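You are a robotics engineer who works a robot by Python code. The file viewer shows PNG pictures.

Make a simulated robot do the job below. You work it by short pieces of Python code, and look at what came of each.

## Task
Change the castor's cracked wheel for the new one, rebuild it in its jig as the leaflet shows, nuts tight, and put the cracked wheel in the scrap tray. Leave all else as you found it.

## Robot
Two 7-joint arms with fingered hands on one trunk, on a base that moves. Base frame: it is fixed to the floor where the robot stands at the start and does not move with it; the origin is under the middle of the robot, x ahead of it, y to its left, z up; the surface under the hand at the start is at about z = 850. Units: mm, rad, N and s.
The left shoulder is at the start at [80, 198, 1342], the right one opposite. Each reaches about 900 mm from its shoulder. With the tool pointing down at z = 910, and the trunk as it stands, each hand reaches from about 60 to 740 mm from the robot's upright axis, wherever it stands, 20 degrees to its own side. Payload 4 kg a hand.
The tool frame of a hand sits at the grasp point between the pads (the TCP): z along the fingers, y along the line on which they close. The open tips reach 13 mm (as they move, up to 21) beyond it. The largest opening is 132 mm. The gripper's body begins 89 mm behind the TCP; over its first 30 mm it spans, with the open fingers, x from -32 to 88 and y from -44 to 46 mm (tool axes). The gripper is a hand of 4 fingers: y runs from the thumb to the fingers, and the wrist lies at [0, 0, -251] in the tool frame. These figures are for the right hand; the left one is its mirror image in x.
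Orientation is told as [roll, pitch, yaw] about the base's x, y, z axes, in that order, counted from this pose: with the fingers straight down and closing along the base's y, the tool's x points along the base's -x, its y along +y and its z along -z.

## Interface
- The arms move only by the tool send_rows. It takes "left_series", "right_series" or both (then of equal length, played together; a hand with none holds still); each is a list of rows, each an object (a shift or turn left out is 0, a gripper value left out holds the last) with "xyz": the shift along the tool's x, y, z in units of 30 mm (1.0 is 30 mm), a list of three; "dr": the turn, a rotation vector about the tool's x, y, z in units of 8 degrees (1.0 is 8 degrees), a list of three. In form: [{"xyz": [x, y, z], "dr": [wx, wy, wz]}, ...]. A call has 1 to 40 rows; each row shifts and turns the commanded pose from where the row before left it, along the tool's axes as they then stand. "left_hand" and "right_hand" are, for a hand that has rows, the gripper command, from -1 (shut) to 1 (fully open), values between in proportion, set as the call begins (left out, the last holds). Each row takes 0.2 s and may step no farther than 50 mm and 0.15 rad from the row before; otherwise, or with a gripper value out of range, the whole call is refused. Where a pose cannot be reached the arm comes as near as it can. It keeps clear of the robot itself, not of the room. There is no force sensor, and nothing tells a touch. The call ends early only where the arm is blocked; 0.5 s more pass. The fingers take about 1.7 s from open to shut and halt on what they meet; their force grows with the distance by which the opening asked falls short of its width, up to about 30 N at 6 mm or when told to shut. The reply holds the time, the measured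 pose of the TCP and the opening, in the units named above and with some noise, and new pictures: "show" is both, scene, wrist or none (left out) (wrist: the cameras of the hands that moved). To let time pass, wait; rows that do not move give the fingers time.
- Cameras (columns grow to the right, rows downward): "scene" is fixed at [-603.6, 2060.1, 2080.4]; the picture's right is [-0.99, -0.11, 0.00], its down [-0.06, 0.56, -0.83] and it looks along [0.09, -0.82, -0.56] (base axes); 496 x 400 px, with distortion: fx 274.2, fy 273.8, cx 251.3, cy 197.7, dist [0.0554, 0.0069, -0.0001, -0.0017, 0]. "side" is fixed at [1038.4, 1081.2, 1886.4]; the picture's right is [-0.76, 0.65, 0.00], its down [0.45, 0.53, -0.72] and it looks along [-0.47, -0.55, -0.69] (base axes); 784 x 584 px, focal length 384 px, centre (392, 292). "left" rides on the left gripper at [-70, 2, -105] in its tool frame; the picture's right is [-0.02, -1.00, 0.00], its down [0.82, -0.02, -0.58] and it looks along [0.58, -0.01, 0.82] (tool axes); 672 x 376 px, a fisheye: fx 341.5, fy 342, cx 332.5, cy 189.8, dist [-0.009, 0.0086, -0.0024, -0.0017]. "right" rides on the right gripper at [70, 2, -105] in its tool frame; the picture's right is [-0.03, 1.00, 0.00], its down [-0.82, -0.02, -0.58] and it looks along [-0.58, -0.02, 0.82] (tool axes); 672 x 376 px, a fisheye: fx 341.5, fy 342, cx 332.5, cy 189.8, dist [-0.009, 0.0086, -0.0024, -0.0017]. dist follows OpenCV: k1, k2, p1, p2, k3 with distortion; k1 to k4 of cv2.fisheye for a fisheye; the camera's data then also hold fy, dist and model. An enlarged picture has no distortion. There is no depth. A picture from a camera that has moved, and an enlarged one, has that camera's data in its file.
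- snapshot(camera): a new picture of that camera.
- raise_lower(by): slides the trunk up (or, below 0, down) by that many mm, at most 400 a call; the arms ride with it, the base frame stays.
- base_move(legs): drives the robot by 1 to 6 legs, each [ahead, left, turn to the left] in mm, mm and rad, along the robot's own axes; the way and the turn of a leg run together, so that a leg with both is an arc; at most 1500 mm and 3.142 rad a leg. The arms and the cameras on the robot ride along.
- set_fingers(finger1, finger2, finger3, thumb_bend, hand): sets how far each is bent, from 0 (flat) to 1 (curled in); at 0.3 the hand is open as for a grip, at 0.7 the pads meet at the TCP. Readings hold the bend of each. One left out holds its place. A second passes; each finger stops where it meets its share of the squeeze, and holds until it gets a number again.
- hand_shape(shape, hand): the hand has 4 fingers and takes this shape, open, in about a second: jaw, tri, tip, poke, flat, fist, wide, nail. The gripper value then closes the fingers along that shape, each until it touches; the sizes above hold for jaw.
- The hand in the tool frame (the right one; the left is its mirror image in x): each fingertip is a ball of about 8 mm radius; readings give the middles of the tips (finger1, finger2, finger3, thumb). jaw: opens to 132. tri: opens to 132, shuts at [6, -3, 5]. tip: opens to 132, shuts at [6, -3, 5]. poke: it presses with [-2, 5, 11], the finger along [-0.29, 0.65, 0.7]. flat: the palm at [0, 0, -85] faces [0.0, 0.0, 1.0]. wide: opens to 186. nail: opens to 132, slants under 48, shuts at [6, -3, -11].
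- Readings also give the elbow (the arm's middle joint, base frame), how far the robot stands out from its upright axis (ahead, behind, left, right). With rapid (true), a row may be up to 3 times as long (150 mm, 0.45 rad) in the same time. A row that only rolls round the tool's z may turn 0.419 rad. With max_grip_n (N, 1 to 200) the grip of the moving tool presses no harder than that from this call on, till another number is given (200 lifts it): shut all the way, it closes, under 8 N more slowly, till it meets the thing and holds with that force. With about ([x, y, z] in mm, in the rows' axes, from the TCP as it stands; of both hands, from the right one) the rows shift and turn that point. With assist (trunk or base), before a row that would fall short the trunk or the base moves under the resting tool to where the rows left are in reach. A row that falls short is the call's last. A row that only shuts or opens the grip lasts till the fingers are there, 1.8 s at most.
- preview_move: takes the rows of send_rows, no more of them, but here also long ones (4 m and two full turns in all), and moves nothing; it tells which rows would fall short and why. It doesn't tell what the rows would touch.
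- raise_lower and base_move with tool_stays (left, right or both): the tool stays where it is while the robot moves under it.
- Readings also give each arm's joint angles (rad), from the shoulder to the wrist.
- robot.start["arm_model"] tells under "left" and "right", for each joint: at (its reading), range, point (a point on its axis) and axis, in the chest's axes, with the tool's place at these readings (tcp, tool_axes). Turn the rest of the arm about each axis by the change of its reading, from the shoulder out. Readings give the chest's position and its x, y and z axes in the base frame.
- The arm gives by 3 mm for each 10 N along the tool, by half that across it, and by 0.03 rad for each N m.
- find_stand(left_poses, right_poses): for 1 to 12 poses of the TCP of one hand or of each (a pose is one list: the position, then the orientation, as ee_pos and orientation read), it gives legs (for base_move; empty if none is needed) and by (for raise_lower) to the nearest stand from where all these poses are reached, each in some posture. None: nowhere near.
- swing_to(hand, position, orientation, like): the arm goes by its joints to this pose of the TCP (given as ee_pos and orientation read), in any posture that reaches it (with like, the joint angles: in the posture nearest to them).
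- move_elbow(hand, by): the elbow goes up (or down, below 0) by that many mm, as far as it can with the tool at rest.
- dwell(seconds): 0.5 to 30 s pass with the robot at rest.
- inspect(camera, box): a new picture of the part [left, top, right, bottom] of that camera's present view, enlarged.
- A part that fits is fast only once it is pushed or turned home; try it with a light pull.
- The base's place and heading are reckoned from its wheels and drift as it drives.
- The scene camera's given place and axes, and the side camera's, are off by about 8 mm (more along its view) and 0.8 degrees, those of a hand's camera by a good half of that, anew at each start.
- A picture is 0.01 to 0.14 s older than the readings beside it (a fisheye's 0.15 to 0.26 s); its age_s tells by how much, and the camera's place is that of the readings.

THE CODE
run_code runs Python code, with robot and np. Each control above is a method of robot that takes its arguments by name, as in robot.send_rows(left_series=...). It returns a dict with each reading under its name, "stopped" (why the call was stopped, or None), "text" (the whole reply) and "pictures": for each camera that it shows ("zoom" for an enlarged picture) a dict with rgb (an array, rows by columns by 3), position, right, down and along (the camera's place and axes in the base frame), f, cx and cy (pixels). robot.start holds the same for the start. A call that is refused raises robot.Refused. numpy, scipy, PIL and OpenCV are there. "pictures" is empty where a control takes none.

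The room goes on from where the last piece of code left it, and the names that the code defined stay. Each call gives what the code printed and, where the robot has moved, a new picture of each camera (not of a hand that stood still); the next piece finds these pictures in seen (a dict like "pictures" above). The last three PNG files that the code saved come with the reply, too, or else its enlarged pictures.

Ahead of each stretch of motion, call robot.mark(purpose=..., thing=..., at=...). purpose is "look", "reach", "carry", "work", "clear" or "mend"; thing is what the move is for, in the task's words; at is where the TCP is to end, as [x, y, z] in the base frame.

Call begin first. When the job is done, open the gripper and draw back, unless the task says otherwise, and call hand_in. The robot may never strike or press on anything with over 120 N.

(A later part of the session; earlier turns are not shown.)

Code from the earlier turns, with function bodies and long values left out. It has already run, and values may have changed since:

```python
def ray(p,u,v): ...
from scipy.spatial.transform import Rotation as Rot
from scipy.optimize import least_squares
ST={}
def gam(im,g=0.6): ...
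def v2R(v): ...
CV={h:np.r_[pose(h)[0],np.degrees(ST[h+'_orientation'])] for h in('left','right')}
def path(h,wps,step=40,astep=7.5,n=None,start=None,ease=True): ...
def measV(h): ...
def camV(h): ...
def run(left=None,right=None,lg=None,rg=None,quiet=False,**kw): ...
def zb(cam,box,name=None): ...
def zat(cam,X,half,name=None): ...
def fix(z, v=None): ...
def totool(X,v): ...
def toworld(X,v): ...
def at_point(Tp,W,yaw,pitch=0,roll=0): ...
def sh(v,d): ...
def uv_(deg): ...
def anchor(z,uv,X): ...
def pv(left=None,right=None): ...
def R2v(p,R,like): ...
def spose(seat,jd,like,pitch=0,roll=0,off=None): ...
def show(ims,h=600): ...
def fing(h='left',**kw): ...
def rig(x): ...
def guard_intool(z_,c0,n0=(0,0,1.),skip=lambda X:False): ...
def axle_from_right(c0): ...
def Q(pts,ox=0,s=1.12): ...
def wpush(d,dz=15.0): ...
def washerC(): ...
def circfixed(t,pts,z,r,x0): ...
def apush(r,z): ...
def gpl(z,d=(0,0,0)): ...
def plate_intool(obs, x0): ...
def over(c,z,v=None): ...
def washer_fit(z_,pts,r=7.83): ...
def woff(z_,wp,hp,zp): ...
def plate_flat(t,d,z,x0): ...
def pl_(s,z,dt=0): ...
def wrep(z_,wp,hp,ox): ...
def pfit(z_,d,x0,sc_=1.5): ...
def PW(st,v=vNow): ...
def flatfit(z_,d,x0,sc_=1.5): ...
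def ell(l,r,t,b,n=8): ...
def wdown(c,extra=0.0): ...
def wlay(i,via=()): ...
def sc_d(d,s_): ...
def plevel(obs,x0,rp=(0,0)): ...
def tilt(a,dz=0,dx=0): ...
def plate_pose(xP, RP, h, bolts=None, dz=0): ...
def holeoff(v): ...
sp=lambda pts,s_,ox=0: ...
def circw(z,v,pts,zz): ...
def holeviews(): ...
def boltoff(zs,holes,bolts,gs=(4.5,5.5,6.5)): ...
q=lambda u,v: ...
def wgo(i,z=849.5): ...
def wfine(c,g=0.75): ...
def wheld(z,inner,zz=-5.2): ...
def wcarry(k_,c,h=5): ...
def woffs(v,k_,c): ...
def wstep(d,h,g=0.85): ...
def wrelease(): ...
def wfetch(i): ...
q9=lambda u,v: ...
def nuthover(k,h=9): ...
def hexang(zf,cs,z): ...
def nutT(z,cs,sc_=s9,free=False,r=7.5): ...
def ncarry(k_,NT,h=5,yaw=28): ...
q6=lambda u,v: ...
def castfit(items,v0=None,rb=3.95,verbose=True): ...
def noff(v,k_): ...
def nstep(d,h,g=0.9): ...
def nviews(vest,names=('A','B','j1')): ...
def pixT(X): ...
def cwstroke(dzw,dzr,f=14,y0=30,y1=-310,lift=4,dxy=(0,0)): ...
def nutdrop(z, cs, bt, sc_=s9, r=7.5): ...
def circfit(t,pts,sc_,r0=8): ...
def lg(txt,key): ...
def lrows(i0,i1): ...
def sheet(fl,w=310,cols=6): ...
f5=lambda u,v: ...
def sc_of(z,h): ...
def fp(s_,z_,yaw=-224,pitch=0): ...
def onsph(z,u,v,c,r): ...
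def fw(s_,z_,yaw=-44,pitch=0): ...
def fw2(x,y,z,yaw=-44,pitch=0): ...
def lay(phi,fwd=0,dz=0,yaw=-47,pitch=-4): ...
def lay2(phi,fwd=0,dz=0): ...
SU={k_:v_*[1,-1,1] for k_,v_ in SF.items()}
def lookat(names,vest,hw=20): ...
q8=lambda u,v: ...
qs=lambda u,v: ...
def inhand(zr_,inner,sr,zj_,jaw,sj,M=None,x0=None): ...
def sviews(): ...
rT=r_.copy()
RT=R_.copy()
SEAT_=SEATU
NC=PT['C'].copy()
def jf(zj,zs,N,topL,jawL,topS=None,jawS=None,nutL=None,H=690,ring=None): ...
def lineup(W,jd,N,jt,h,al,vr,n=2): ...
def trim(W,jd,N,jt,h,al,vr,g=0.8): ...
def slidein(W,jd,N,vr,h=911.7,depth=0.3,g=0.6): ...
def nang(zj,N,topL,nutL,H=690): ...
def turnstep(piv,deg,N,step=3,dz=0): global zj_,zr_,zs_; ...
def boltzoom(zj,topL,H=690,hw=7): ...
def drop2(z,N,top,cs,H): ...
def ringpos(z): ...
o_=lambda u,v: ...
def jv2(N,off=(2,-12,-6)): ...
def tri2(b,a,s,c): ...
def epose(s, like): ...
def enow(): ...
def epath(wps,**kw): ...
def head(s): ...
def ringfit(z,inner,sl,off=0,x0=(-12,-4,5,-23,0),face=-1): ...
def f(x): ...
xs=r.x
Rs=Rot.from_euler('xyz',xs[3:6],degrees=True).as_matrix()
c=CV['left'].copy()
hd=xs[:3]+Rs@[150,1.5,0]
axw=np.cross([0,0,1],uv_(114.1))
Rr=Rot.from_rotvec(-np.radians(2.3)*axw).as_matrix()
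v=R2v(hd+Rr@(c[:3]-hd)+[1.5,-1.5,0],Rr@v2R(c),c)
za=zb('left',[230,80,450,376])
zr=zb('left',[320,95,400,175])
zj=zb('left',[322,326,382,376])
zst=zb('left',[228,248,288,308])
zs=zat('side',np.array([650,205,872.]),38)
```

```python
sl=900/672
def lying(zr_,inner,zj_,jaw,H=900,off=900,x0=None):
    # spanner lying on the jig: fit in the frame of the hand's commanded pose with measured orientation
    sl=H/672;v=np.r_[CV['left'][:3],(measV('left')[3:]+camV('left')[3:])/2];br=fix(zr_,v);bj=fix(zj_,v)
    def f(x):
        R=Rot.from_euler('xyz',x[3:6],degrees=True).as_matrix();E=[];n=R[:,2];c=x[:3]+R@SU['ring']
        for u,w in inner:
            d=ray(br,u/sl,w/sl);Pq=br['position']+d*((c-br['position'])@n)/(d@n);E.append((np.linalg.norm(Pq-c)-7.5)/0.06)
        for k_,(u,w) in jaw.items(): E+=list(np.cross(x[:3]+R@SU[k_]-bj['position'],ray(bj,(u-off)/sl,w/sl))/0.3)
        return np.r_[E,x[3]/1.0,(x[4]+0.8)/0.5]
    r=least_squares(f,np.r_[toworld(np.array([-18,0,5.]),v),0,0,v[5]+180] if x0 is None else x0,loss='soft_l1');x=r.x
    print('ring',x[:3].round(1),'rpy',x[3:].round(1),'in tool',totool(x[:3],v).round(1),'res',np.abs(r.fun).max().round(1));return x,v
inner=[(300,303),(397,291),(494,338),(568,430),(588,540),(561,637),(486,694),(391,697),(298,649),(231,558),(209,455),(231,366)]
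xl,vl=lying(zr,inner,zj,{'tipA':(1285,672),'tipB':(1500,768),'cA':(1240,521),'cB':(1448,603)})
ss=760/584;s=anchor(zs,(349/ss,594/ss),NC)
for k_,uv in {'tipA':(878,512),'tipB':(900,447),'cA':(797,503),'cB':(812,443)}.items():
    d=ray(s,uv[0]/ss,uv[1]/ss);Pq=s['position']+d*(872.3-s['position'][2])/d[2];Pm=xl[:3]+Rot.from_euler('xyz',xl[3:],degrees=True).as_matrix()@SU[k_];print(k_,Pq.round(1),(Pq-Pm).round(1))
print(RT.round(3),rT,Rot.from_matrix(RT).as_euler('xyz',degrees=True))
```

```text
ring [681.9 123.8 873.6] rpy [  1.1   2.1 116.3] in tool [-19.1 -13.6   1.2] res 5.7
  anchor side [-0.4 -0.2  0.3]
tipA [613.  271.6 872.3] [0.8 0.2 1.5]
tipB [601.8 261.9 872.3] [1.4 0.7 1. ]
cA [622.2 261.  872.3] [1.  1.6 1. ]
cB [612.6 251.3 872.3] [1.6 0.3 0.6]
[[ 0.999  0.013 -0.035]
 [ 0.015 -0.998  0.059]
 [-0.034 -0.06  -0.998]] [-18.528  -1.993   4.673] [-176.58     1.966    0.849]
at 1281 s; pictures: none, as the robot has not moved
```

```python
c=CV['left'].copy();Th=np.array([-18,-31.6,4.8]);t0=toworld(Th,c);print(t0.round(1))
ringw=np.array([681.4,123.6,866.3]) # in the commanded frame, once it lies
vf=at_point([-18.3,-0.5,5.3],ringw+[0,0,0.5],116.3-180,-0.8,0);t1=toworld(Th,vf);print(vf.round(1),t1.round(1))
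p=[]
for f_,g_,h_ in [(0.12,0.15,0),(0.35,0.42,0),(0.6,0.7,0.15),(0.85,0.92,0.6),(1,1,1)]:
    o=c[3:]+(vf[3:]-c[3:])*f_;tt=np.r_[t0[:2]+(t1-t0)[:2]*g_,t0[2]+(t1[2]-t0[2])*h_];p.append(at_point(Th,tt,o[2],o[1],o[0]))
if pv(left=p):
    robot.mark(purpose='mend',thing='spanner (grip anew)',at=[float(a) for a in p[-1][:3]])
    run(left=p+[p[-1]]*2);print(ST['left_fingertips'])
    zr=zb('left',[292,90,372,170]);zj=zb('left',[298,326,368,376]);show([gam(zr['rgb'],0.8),gam(zj['rgb'],0.8)],900)
    zs=zat('side',np.array([660,195,872.]),38);show([gam(zs['rgb'],0.7)],760)
```

```text
[669.  119.1 861.2]
[673.7 140.3 871.8   0.   -0.8 -63.7] [653.4 110.1 867.3]
every row is in reach
1283.4 l cmd [673.7 140.3 871.8   0.   -0.8 -63.7] err [ 0.29  1.61  1.06  0.11 -0.23  0.04] camerr [ 0.72  1.57 -0.33  0.14 -0.35  0.03] w 47.1 q [-0.12, -0.555, 1.52, 0.934, 0.932, -2.41, 1.506] chestz 1270.9
[[-17.4, 30.4, 6.5], [18.4, 29.2, 5.0], [17.8, -30.3, 4.7], [-18.0, -31.6, 4.8]]
at 1283 s; pictures: scene, left, side, d428.png, d429.png
```

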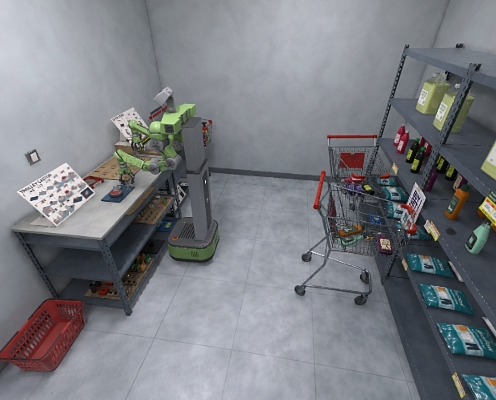

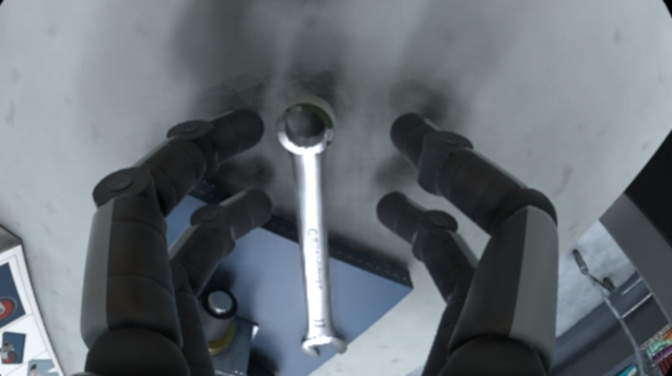

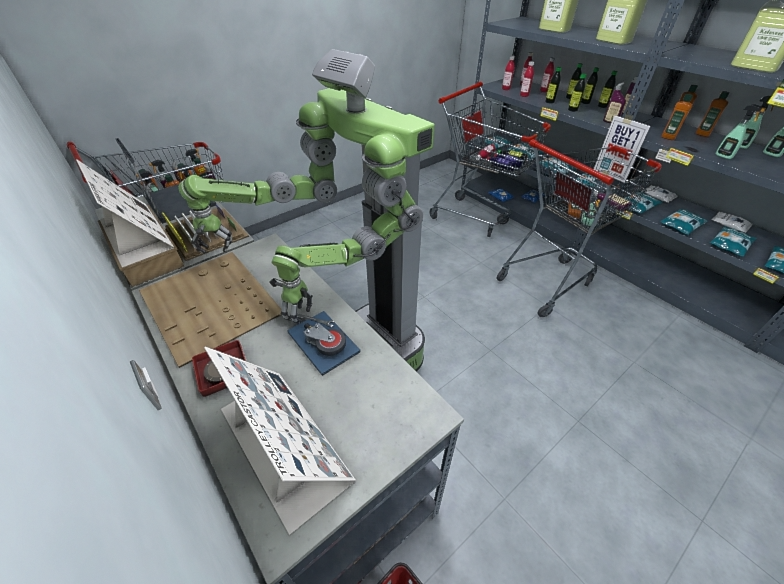

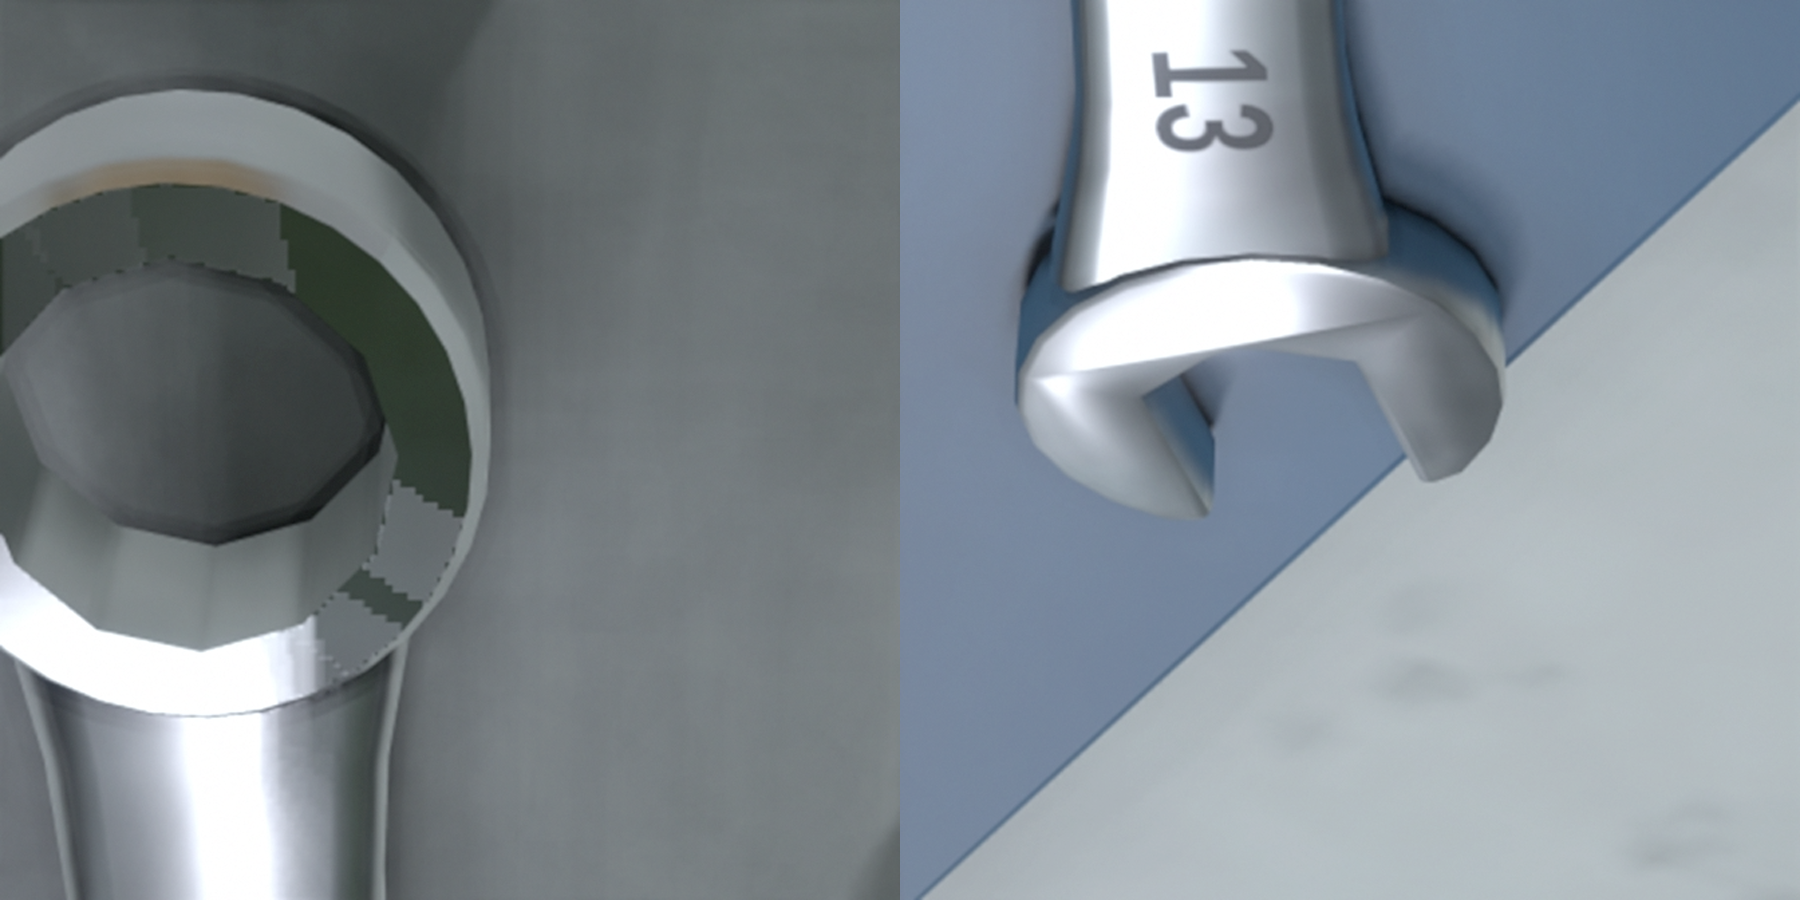

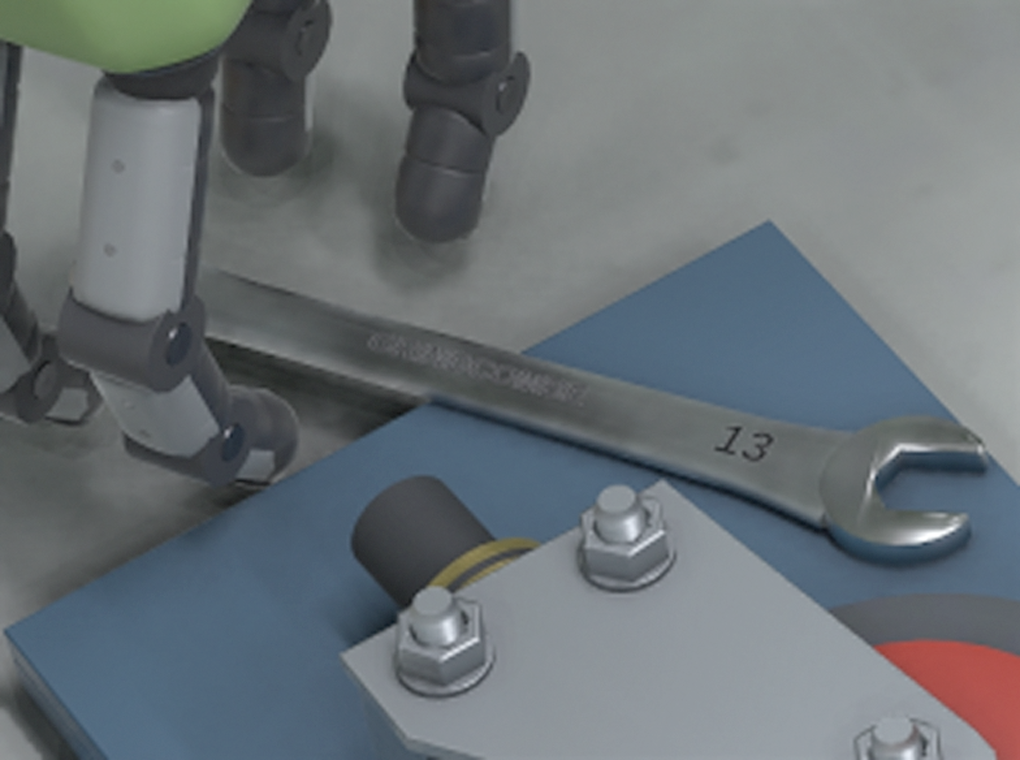

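```python
zr=zb('left',[267,87,347,167]);show([gam(zr['rgb'],0.6)],900)
```

```text
at 1283 s; pictures: d430.png
```

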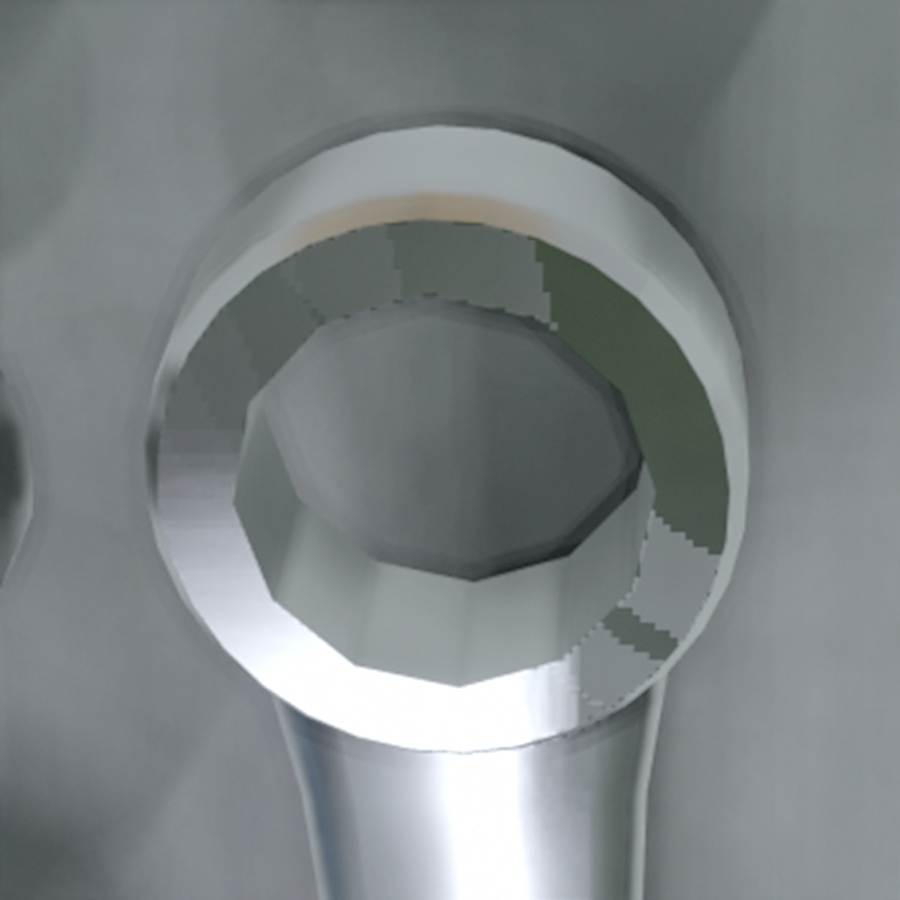

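```python
inner=[(318,322),(428,294),(540,318),(622,390),(656,490),(633,588),(562,659),(459,687),(355,665),(272,600),(233,503),(249,402)]
xl,vl=lying(zr,inner,zj,{'tipA':(1208,516),'tipB':(1425,480),'cA':(1142,396),'cB':(1357,361)})
r_,R_=inhand(zr,inner,900/672,zj,{'tipA':(308,516),'tipB':(525,480),'cA':(242,396),'cB':(457,361)},900/672,x0=[-19,6,5.5,0,0,-3])
```

```text
ring [688.  124.8 866.7] rpy [ -0.2   0.  119.1] in tool [-20.1   6.    5.6] res 2.6
ring mid [-20.19   5.96   5.49] roll,pitch,yaw [-0.24  1.04 -2.68] seat [130.72  -3.1    2.75] handle@front [16.8  4.2  4.8] res 2.8
at 1283 s; pictures: none, as the robot has not moved
```

```python
c=CV['left'].copy();dv=(measV('left')[3:]+camV('left')[3:])/2-c[3:];print(dv.round(2))
v=at_point([-18.3,-1.0,5.7],xl[:3],119.1-180-dv[2],-2.4-dv[1],0-dv[0]);print(v.round(1))
robot.mark(purpose='mend',thing='spanner (grip anew)',at=[float(a) for a in v[:3]])
run(left=[(c+v)/2,v])
fing(finger1=0.63,finger2=0.65,finger3=0.65,thumb_bend=0.625)
zr,zj=sviews();show([gam(zr['rgb'],0.6),gam(zj['rgb'],0.8)],900)
```

```text
[ 0.13 -0.29  0.04]
[679.9 141.5 871.7  -0.1  -2.1 -60.9]
1284.0 l cmd [679.9 141.5 871.7  -0.1  -2.1 -60.9] err [ 0.56  0.84  2.31 -0.1  -0.18 -0.14] camerr [ 0.36  1.54 -0.03 -0.04 -0.3  -0.05] w 47.1 q [-0.105, -0.538, 1.513, 0.92, 0.935, -2.386, 1.525] chestz 1270.9
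  1284.9 left [[-17.4, 19.8, 5.0], [18.5, 17.8, 6.6], [18.2, -19.5, 6.5], [-18.4, -22.2, 5.1]] err [ 0.4  0.8  2.5 -0.  -0.2 -0.1]
at 1285 s; pictures: scene, left, side, d431.png
```

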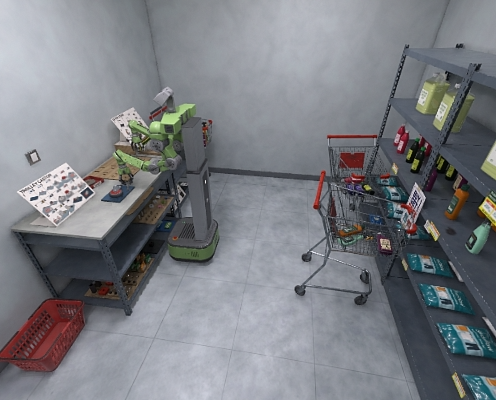

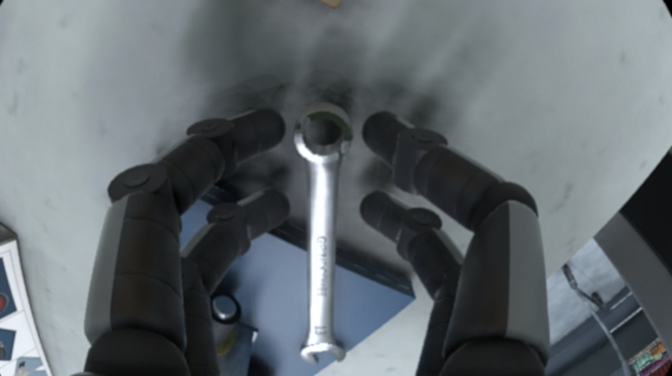

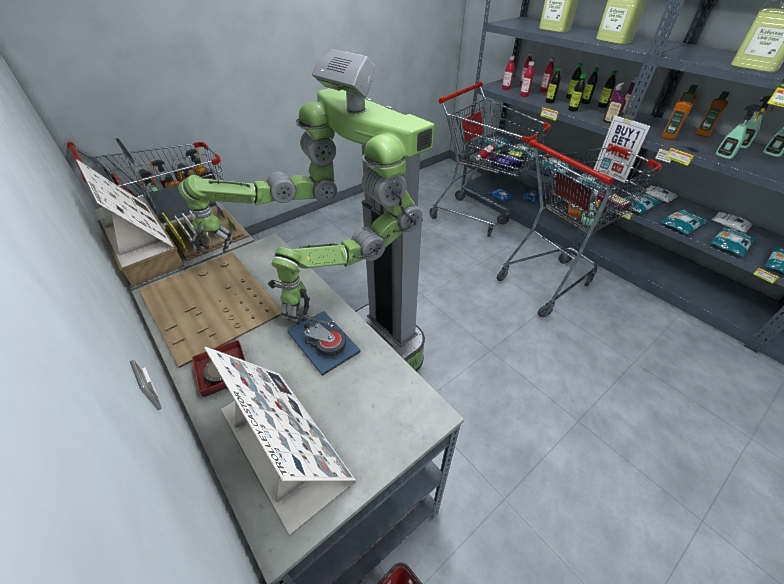

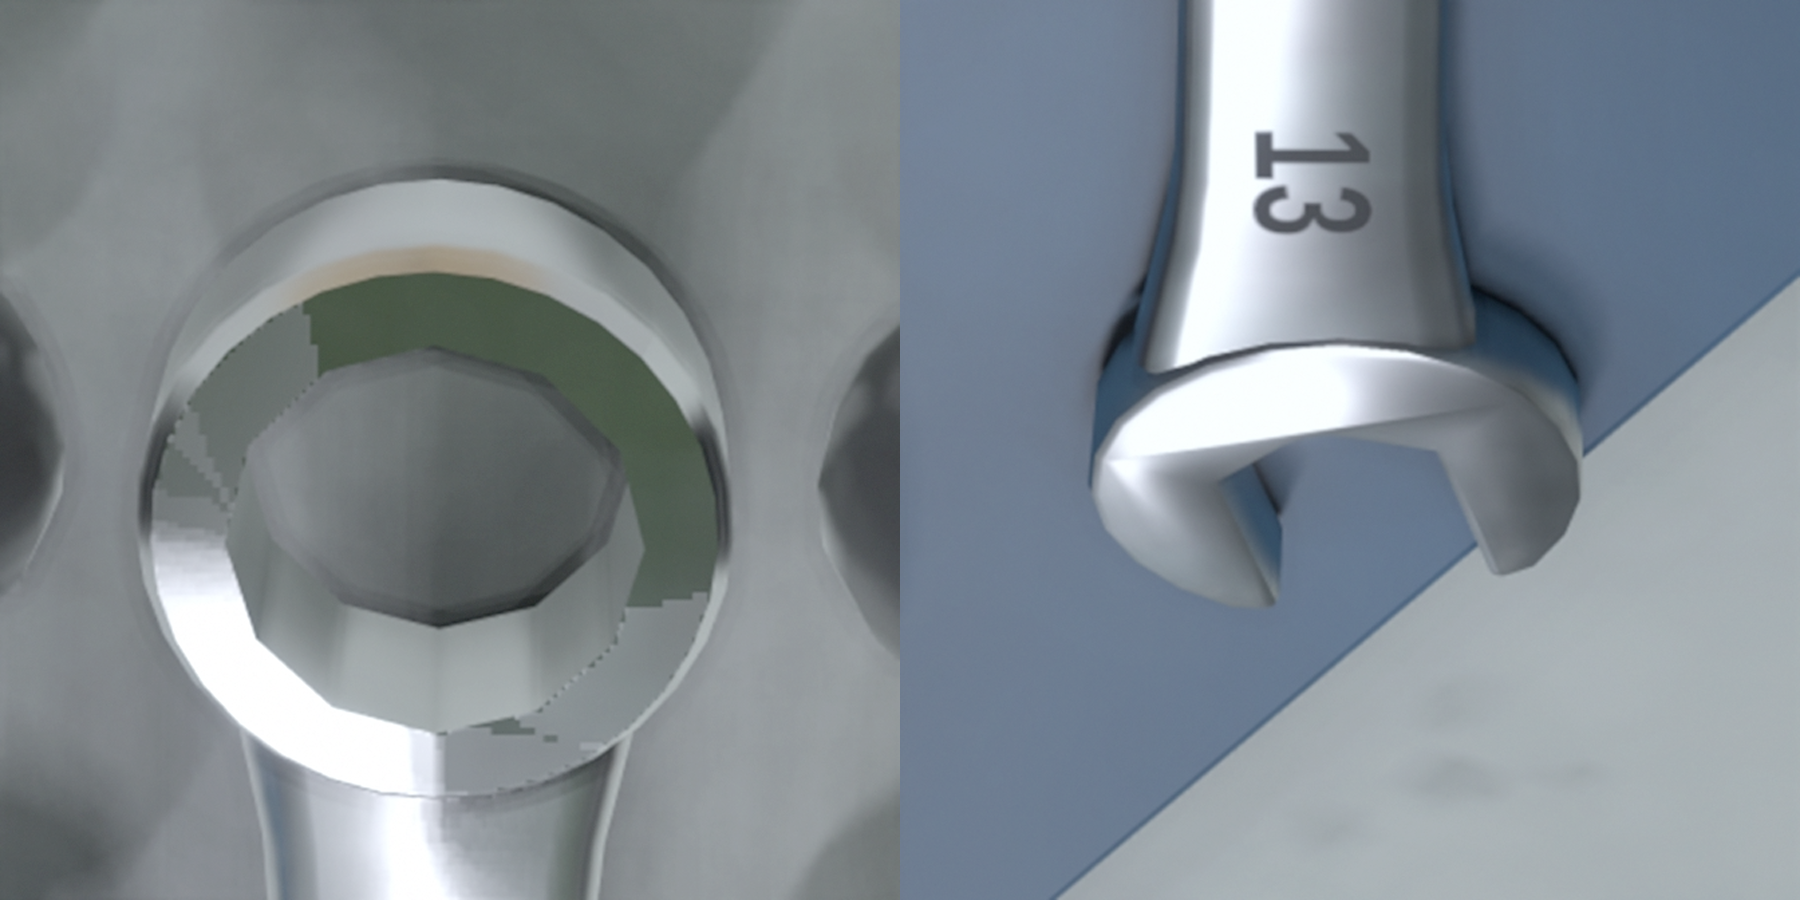

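```python
inner=[(320,375),(432,346),(545,372),(622,446),(645,548),(618,643),(541,712),(437,733),(333,706),(256,637),(226,541),(247,447)]
jw={'tipA':(372,605),'tipB':(596,573),'cA':(321,480),'cB':(538,451)}
r_,R_=inhand(zr,inner,900/672,zj,jw,900/672,x0=[-19,0,5.5,0,2,0])
```

```text
ring mid [-17.46  -0.41   4.6 ] roll,pitch,yaw [-0.07  2.23 -0.02] seat [133.63  -2.46  -1.27] handle@front [19.5 -0.4  3.2] res 2.9
at 1285 s; pictures: none, as the robot has not moved
```

```python
v=sh(CV['left'],[-0.3,0.6,1.0]);run(left=[v])
fing(finger1=0.667,finger2=0.688,finger3=0.682,thumb_bend=0.66)
print(ST['left_bend'])
zr,zj=sviews();zf_=zb('left',[280,170,370,240]);show([gam(zr['rgb'],0.6),gam(zj['rgb'],0.8)],900);show([gam(zf_['rgb'],0.6)],600)
```

```text
1285.4 l cmd [679.6 142.1 872.7  -0.1  -2.1 -60.9] err [ 0.56  1.34  0.21 -0.04 -0.18 -0.14] camerr [ 1.41  2.17  0.63  0.1  -0.33 -0.15] w 26.2 q [-0.103, -0.543, 1.518, 0.922, 0.937, -2.389, 1.527] chestz 1270.9
  1286.6 left [[-18.1, 15.8, 5.4], [17.8, 12.5, 6.3], [18.4, -12.5, 6.5], [-18.8, -13.9, 4.8]] err [ 0.7  1.3  0.2 -0.  -0.2 -0.1]
[0.65, 0.67, 0.67, 0.66]
at 1287 s; pictures: scene, left, side, d432.png, d433.png
```

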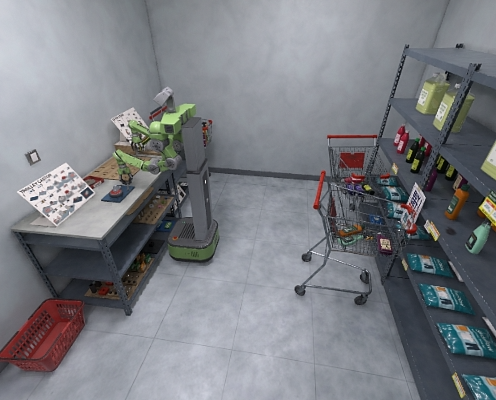

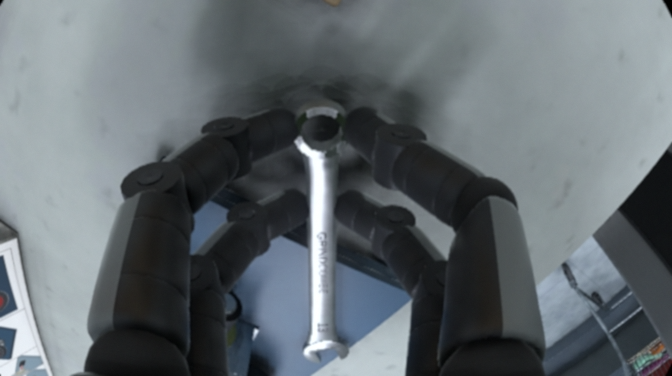

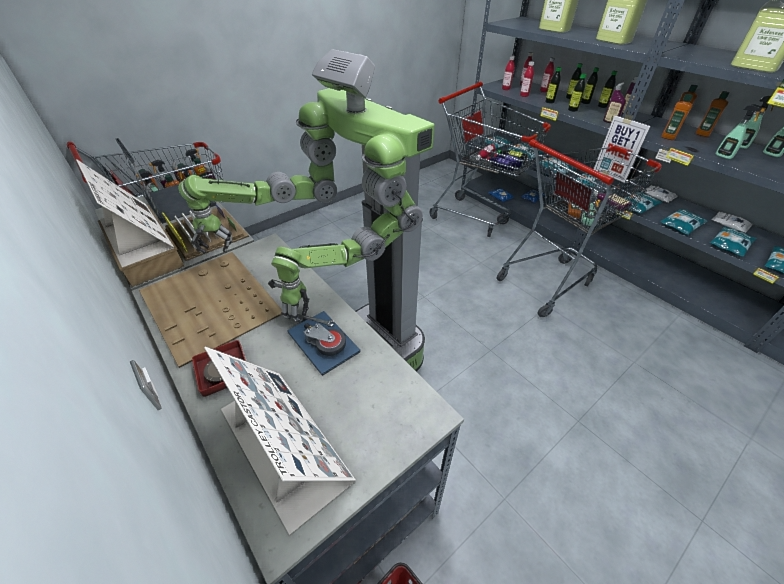

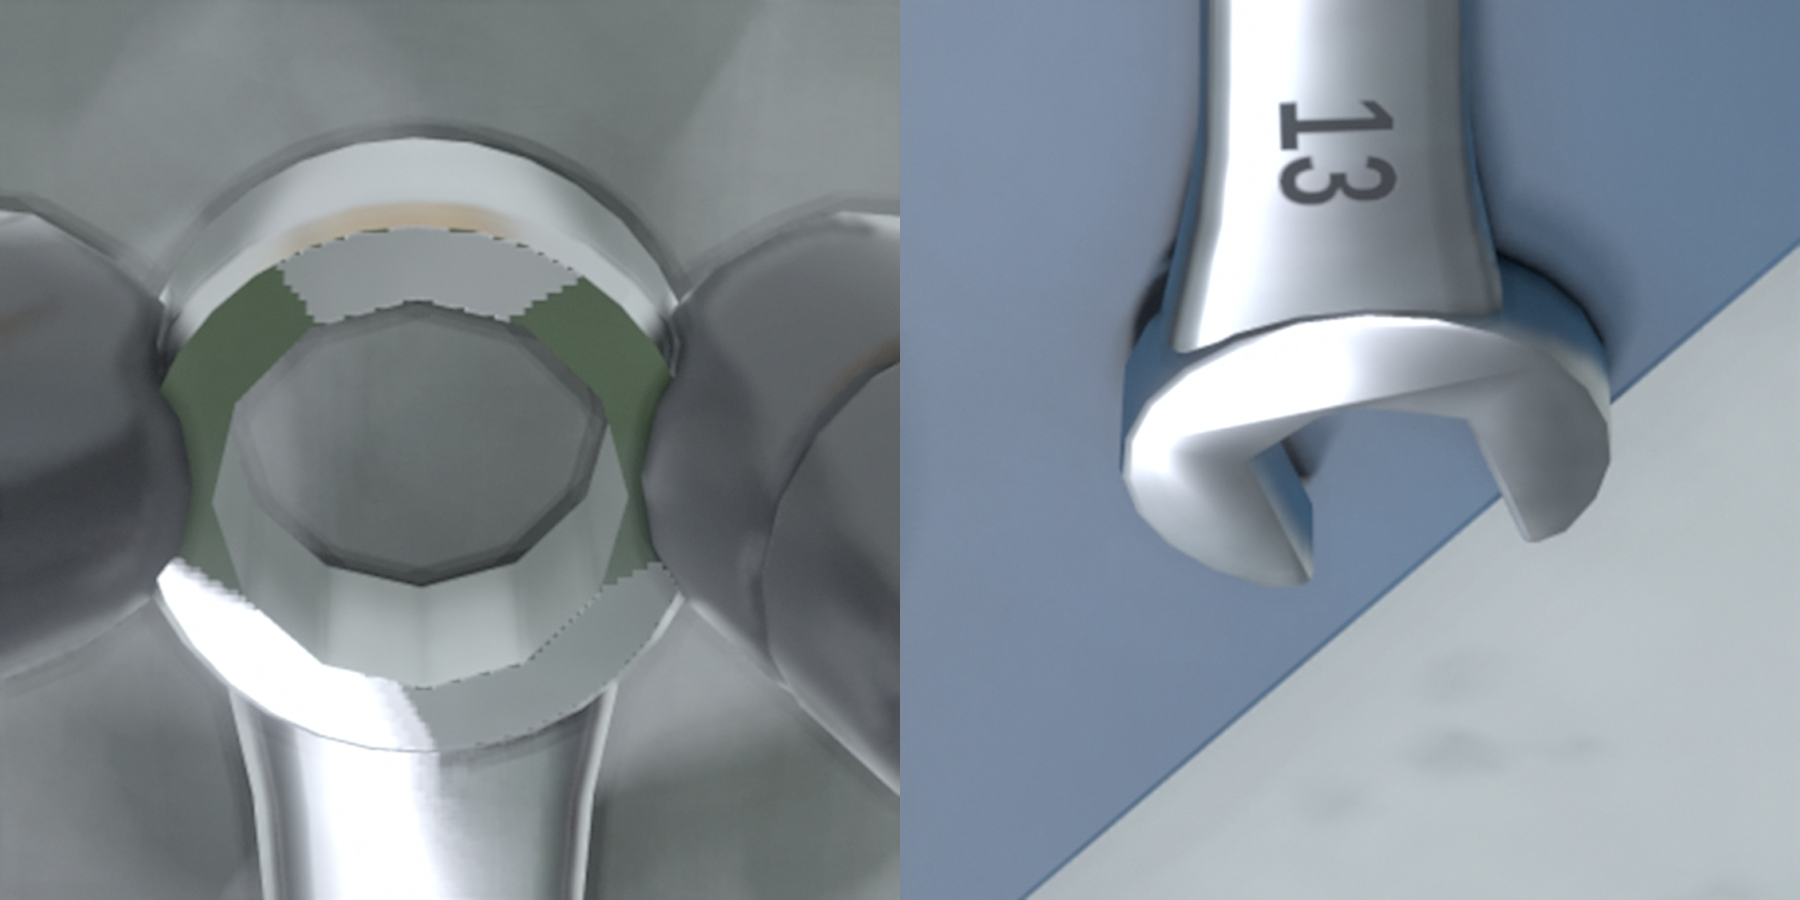

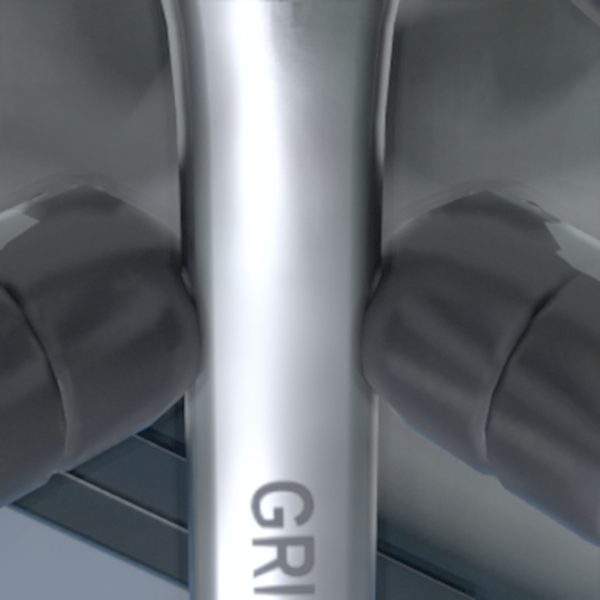

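```python
inner=[(308,326),(418,299),(527,325),(606,400),(628,497),(602,592),(526,662),(422,689),(319,662),(241,592),(212,497),(234,402)]
jw={'tipA':(405,583),'tipB':(630,541),'cA':(351,457),'cB':(568,419)}
r_,R_=inhand(zr,inner,900/672,zj,jw,900/672,x0=[-19,0,5.5,0,2,0])
```

```text
ring mid [-18.33   0.35   6.43] roll,pitch,yaw [-2.    2.51 -0.97] seat [132.67  -4.21  -0.11] handle@front [18.6 -0.3  4.8] res 2.5
at 1287 s; pictures: none, as the robot has not moved
```

```python
rT=r_.copy();RT=Rot.from_euler('xyz',[180-1.0,2.5,-0.97],degrees=True).as_matrix();DL=np.array([1.,1.5,1.])
c=CV['left'].copy();S_=rT+RT@SEAT_;s0=toworld(S_,c)+DL;print(s0.round(1))
pre=spose(np.r_[(NC-23*uv_(118.5))[:2],913.3],118.5,c);print(pre.round(1))
w1=sh(c,[0.5,-1,8]);w2=sh(c,[8,-12,32]);w3=(c+pre)/2;w3[1]=c[1]-26;w3[2]=pre[2]+3
w4=sh(pre,np.r_[(-8*uv_(118.5))[:2],1.5]);w4[0]-=12
p=[sh(c,[0,0,3])]+path('left',[w1,w2,w3,w4,pre],step=22,start=sh(c,[0,0,3]))
print(np.array([toworld(S_,v)+DL for v in p]).round(0))
if pv(left=p):
    robot.mark(purpose='carry',thing='spanner to nut C',at=[float(a) for a in p[-1][:3]])
    run(left=p+[p[-1]]*2)
    zj2,zs2=jv2(NC);zr=zb('left',[285,90,365,170]);show([gam(zr['rgb'],0.6)],450)
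```

```text
[612.6 257.4 869. ]
[750.5 119.2 917.9  -1.   -2.5 -77. ]
[[613. 257. 872.]
 [614. 255. 882.]
 [620. 246. 901.]
 [643. 240. 913.]
 [676. 240. 916.]
 [710. 242. 915.]
 [718. 249. 913.]]
every row is in reach
1288.6 l cmd [750.5 119.2 917.9  -1.   -2.5 -77. ] err [ 1.65 -3.    3.18 -0.07 -0.06  0.02] camerr [ 1.72 -1.62  2.17 -0.11 -0.08  0.13] w 12.9 q [-0.133, -0.091, 1.395, 0.648, 1.073, -2.546, 1.403] chestz 1270.3
[[-17.6, 14.9, 5.0], [18.8, 10.0, 5.0], [18.4, -12.5, 6.5], [-17.8, -12.8, 3.9]]
at 1289 s; pictures: scene, left, side, d434.png, d435.png, d436.png
```

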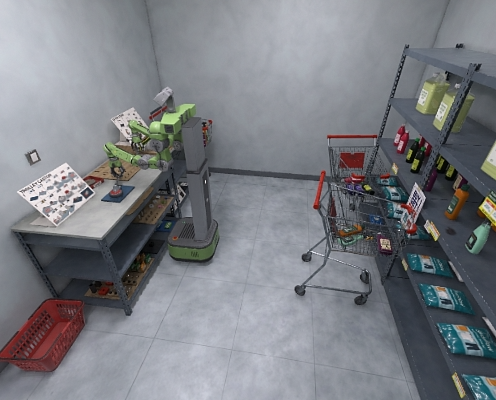

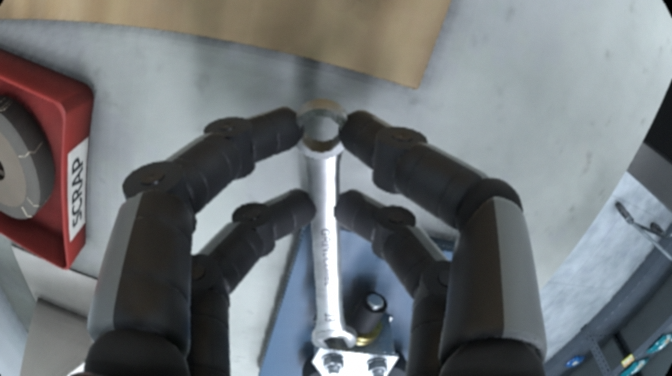

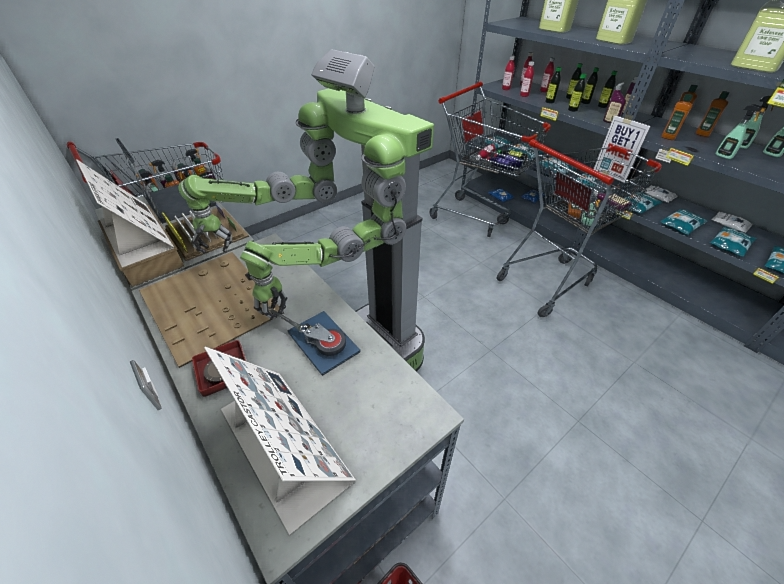

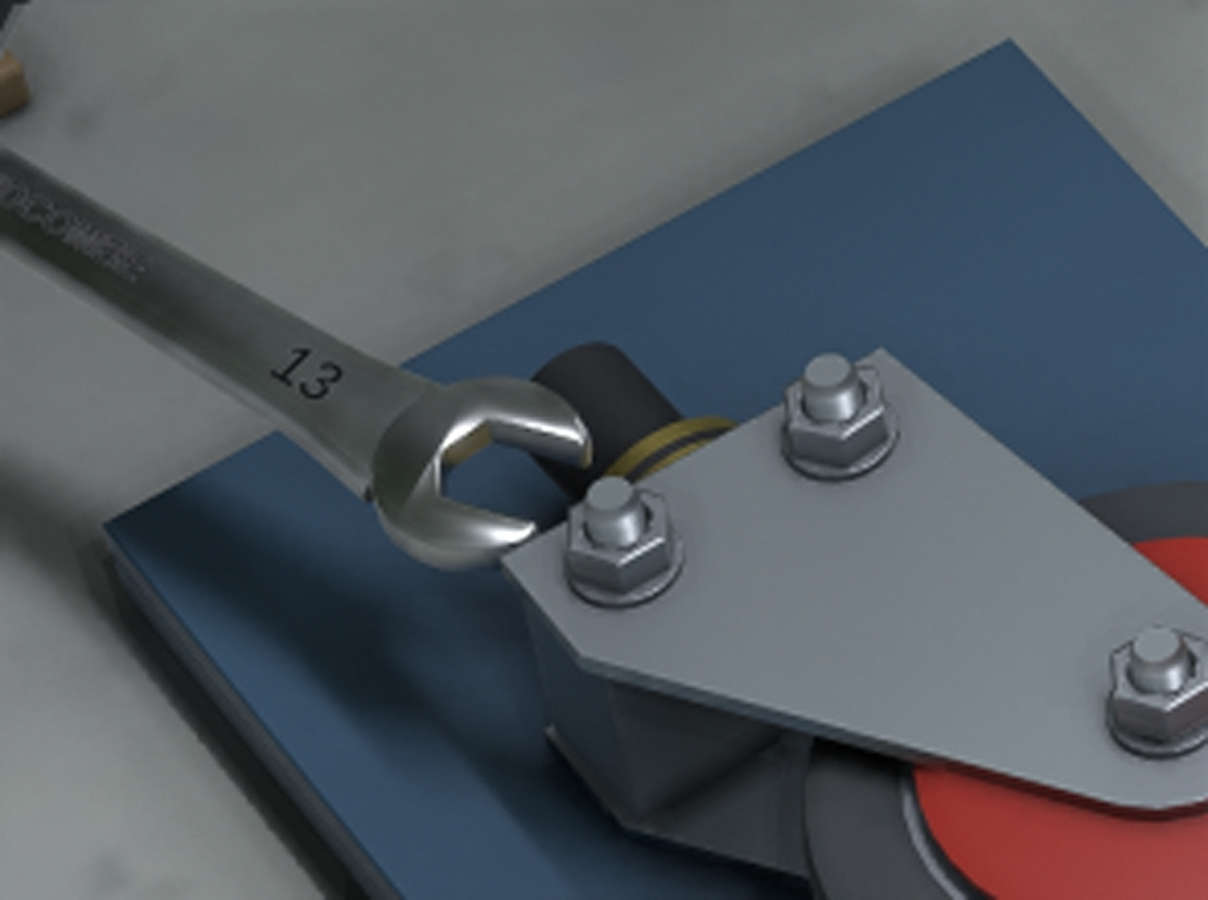

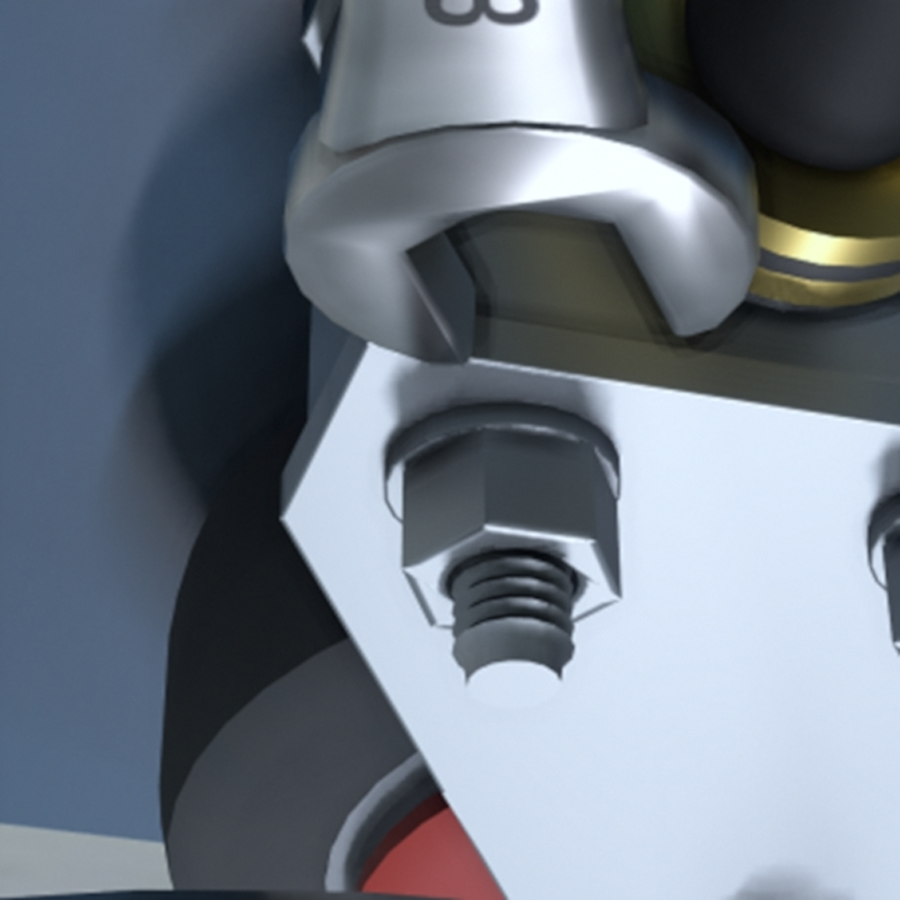

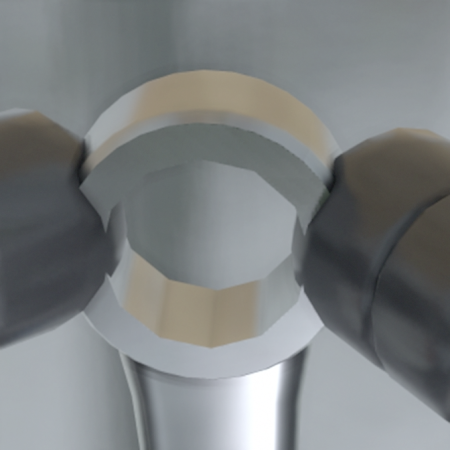

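```python
zr,zj=sviews();zf_=zb('left',[280,170,370,240]);show([gam(zr['rgb'],0.6),gam(zj['rgb'],0.8)],900)
zs3=zat('side',np.array([752,125,915.]),9);show([gam(zs3['rgb'],0.55),gam(zf_['rgb'],0.6)],760)
```

```text
at 1289 s; pictures: d437.png, d438.png
```

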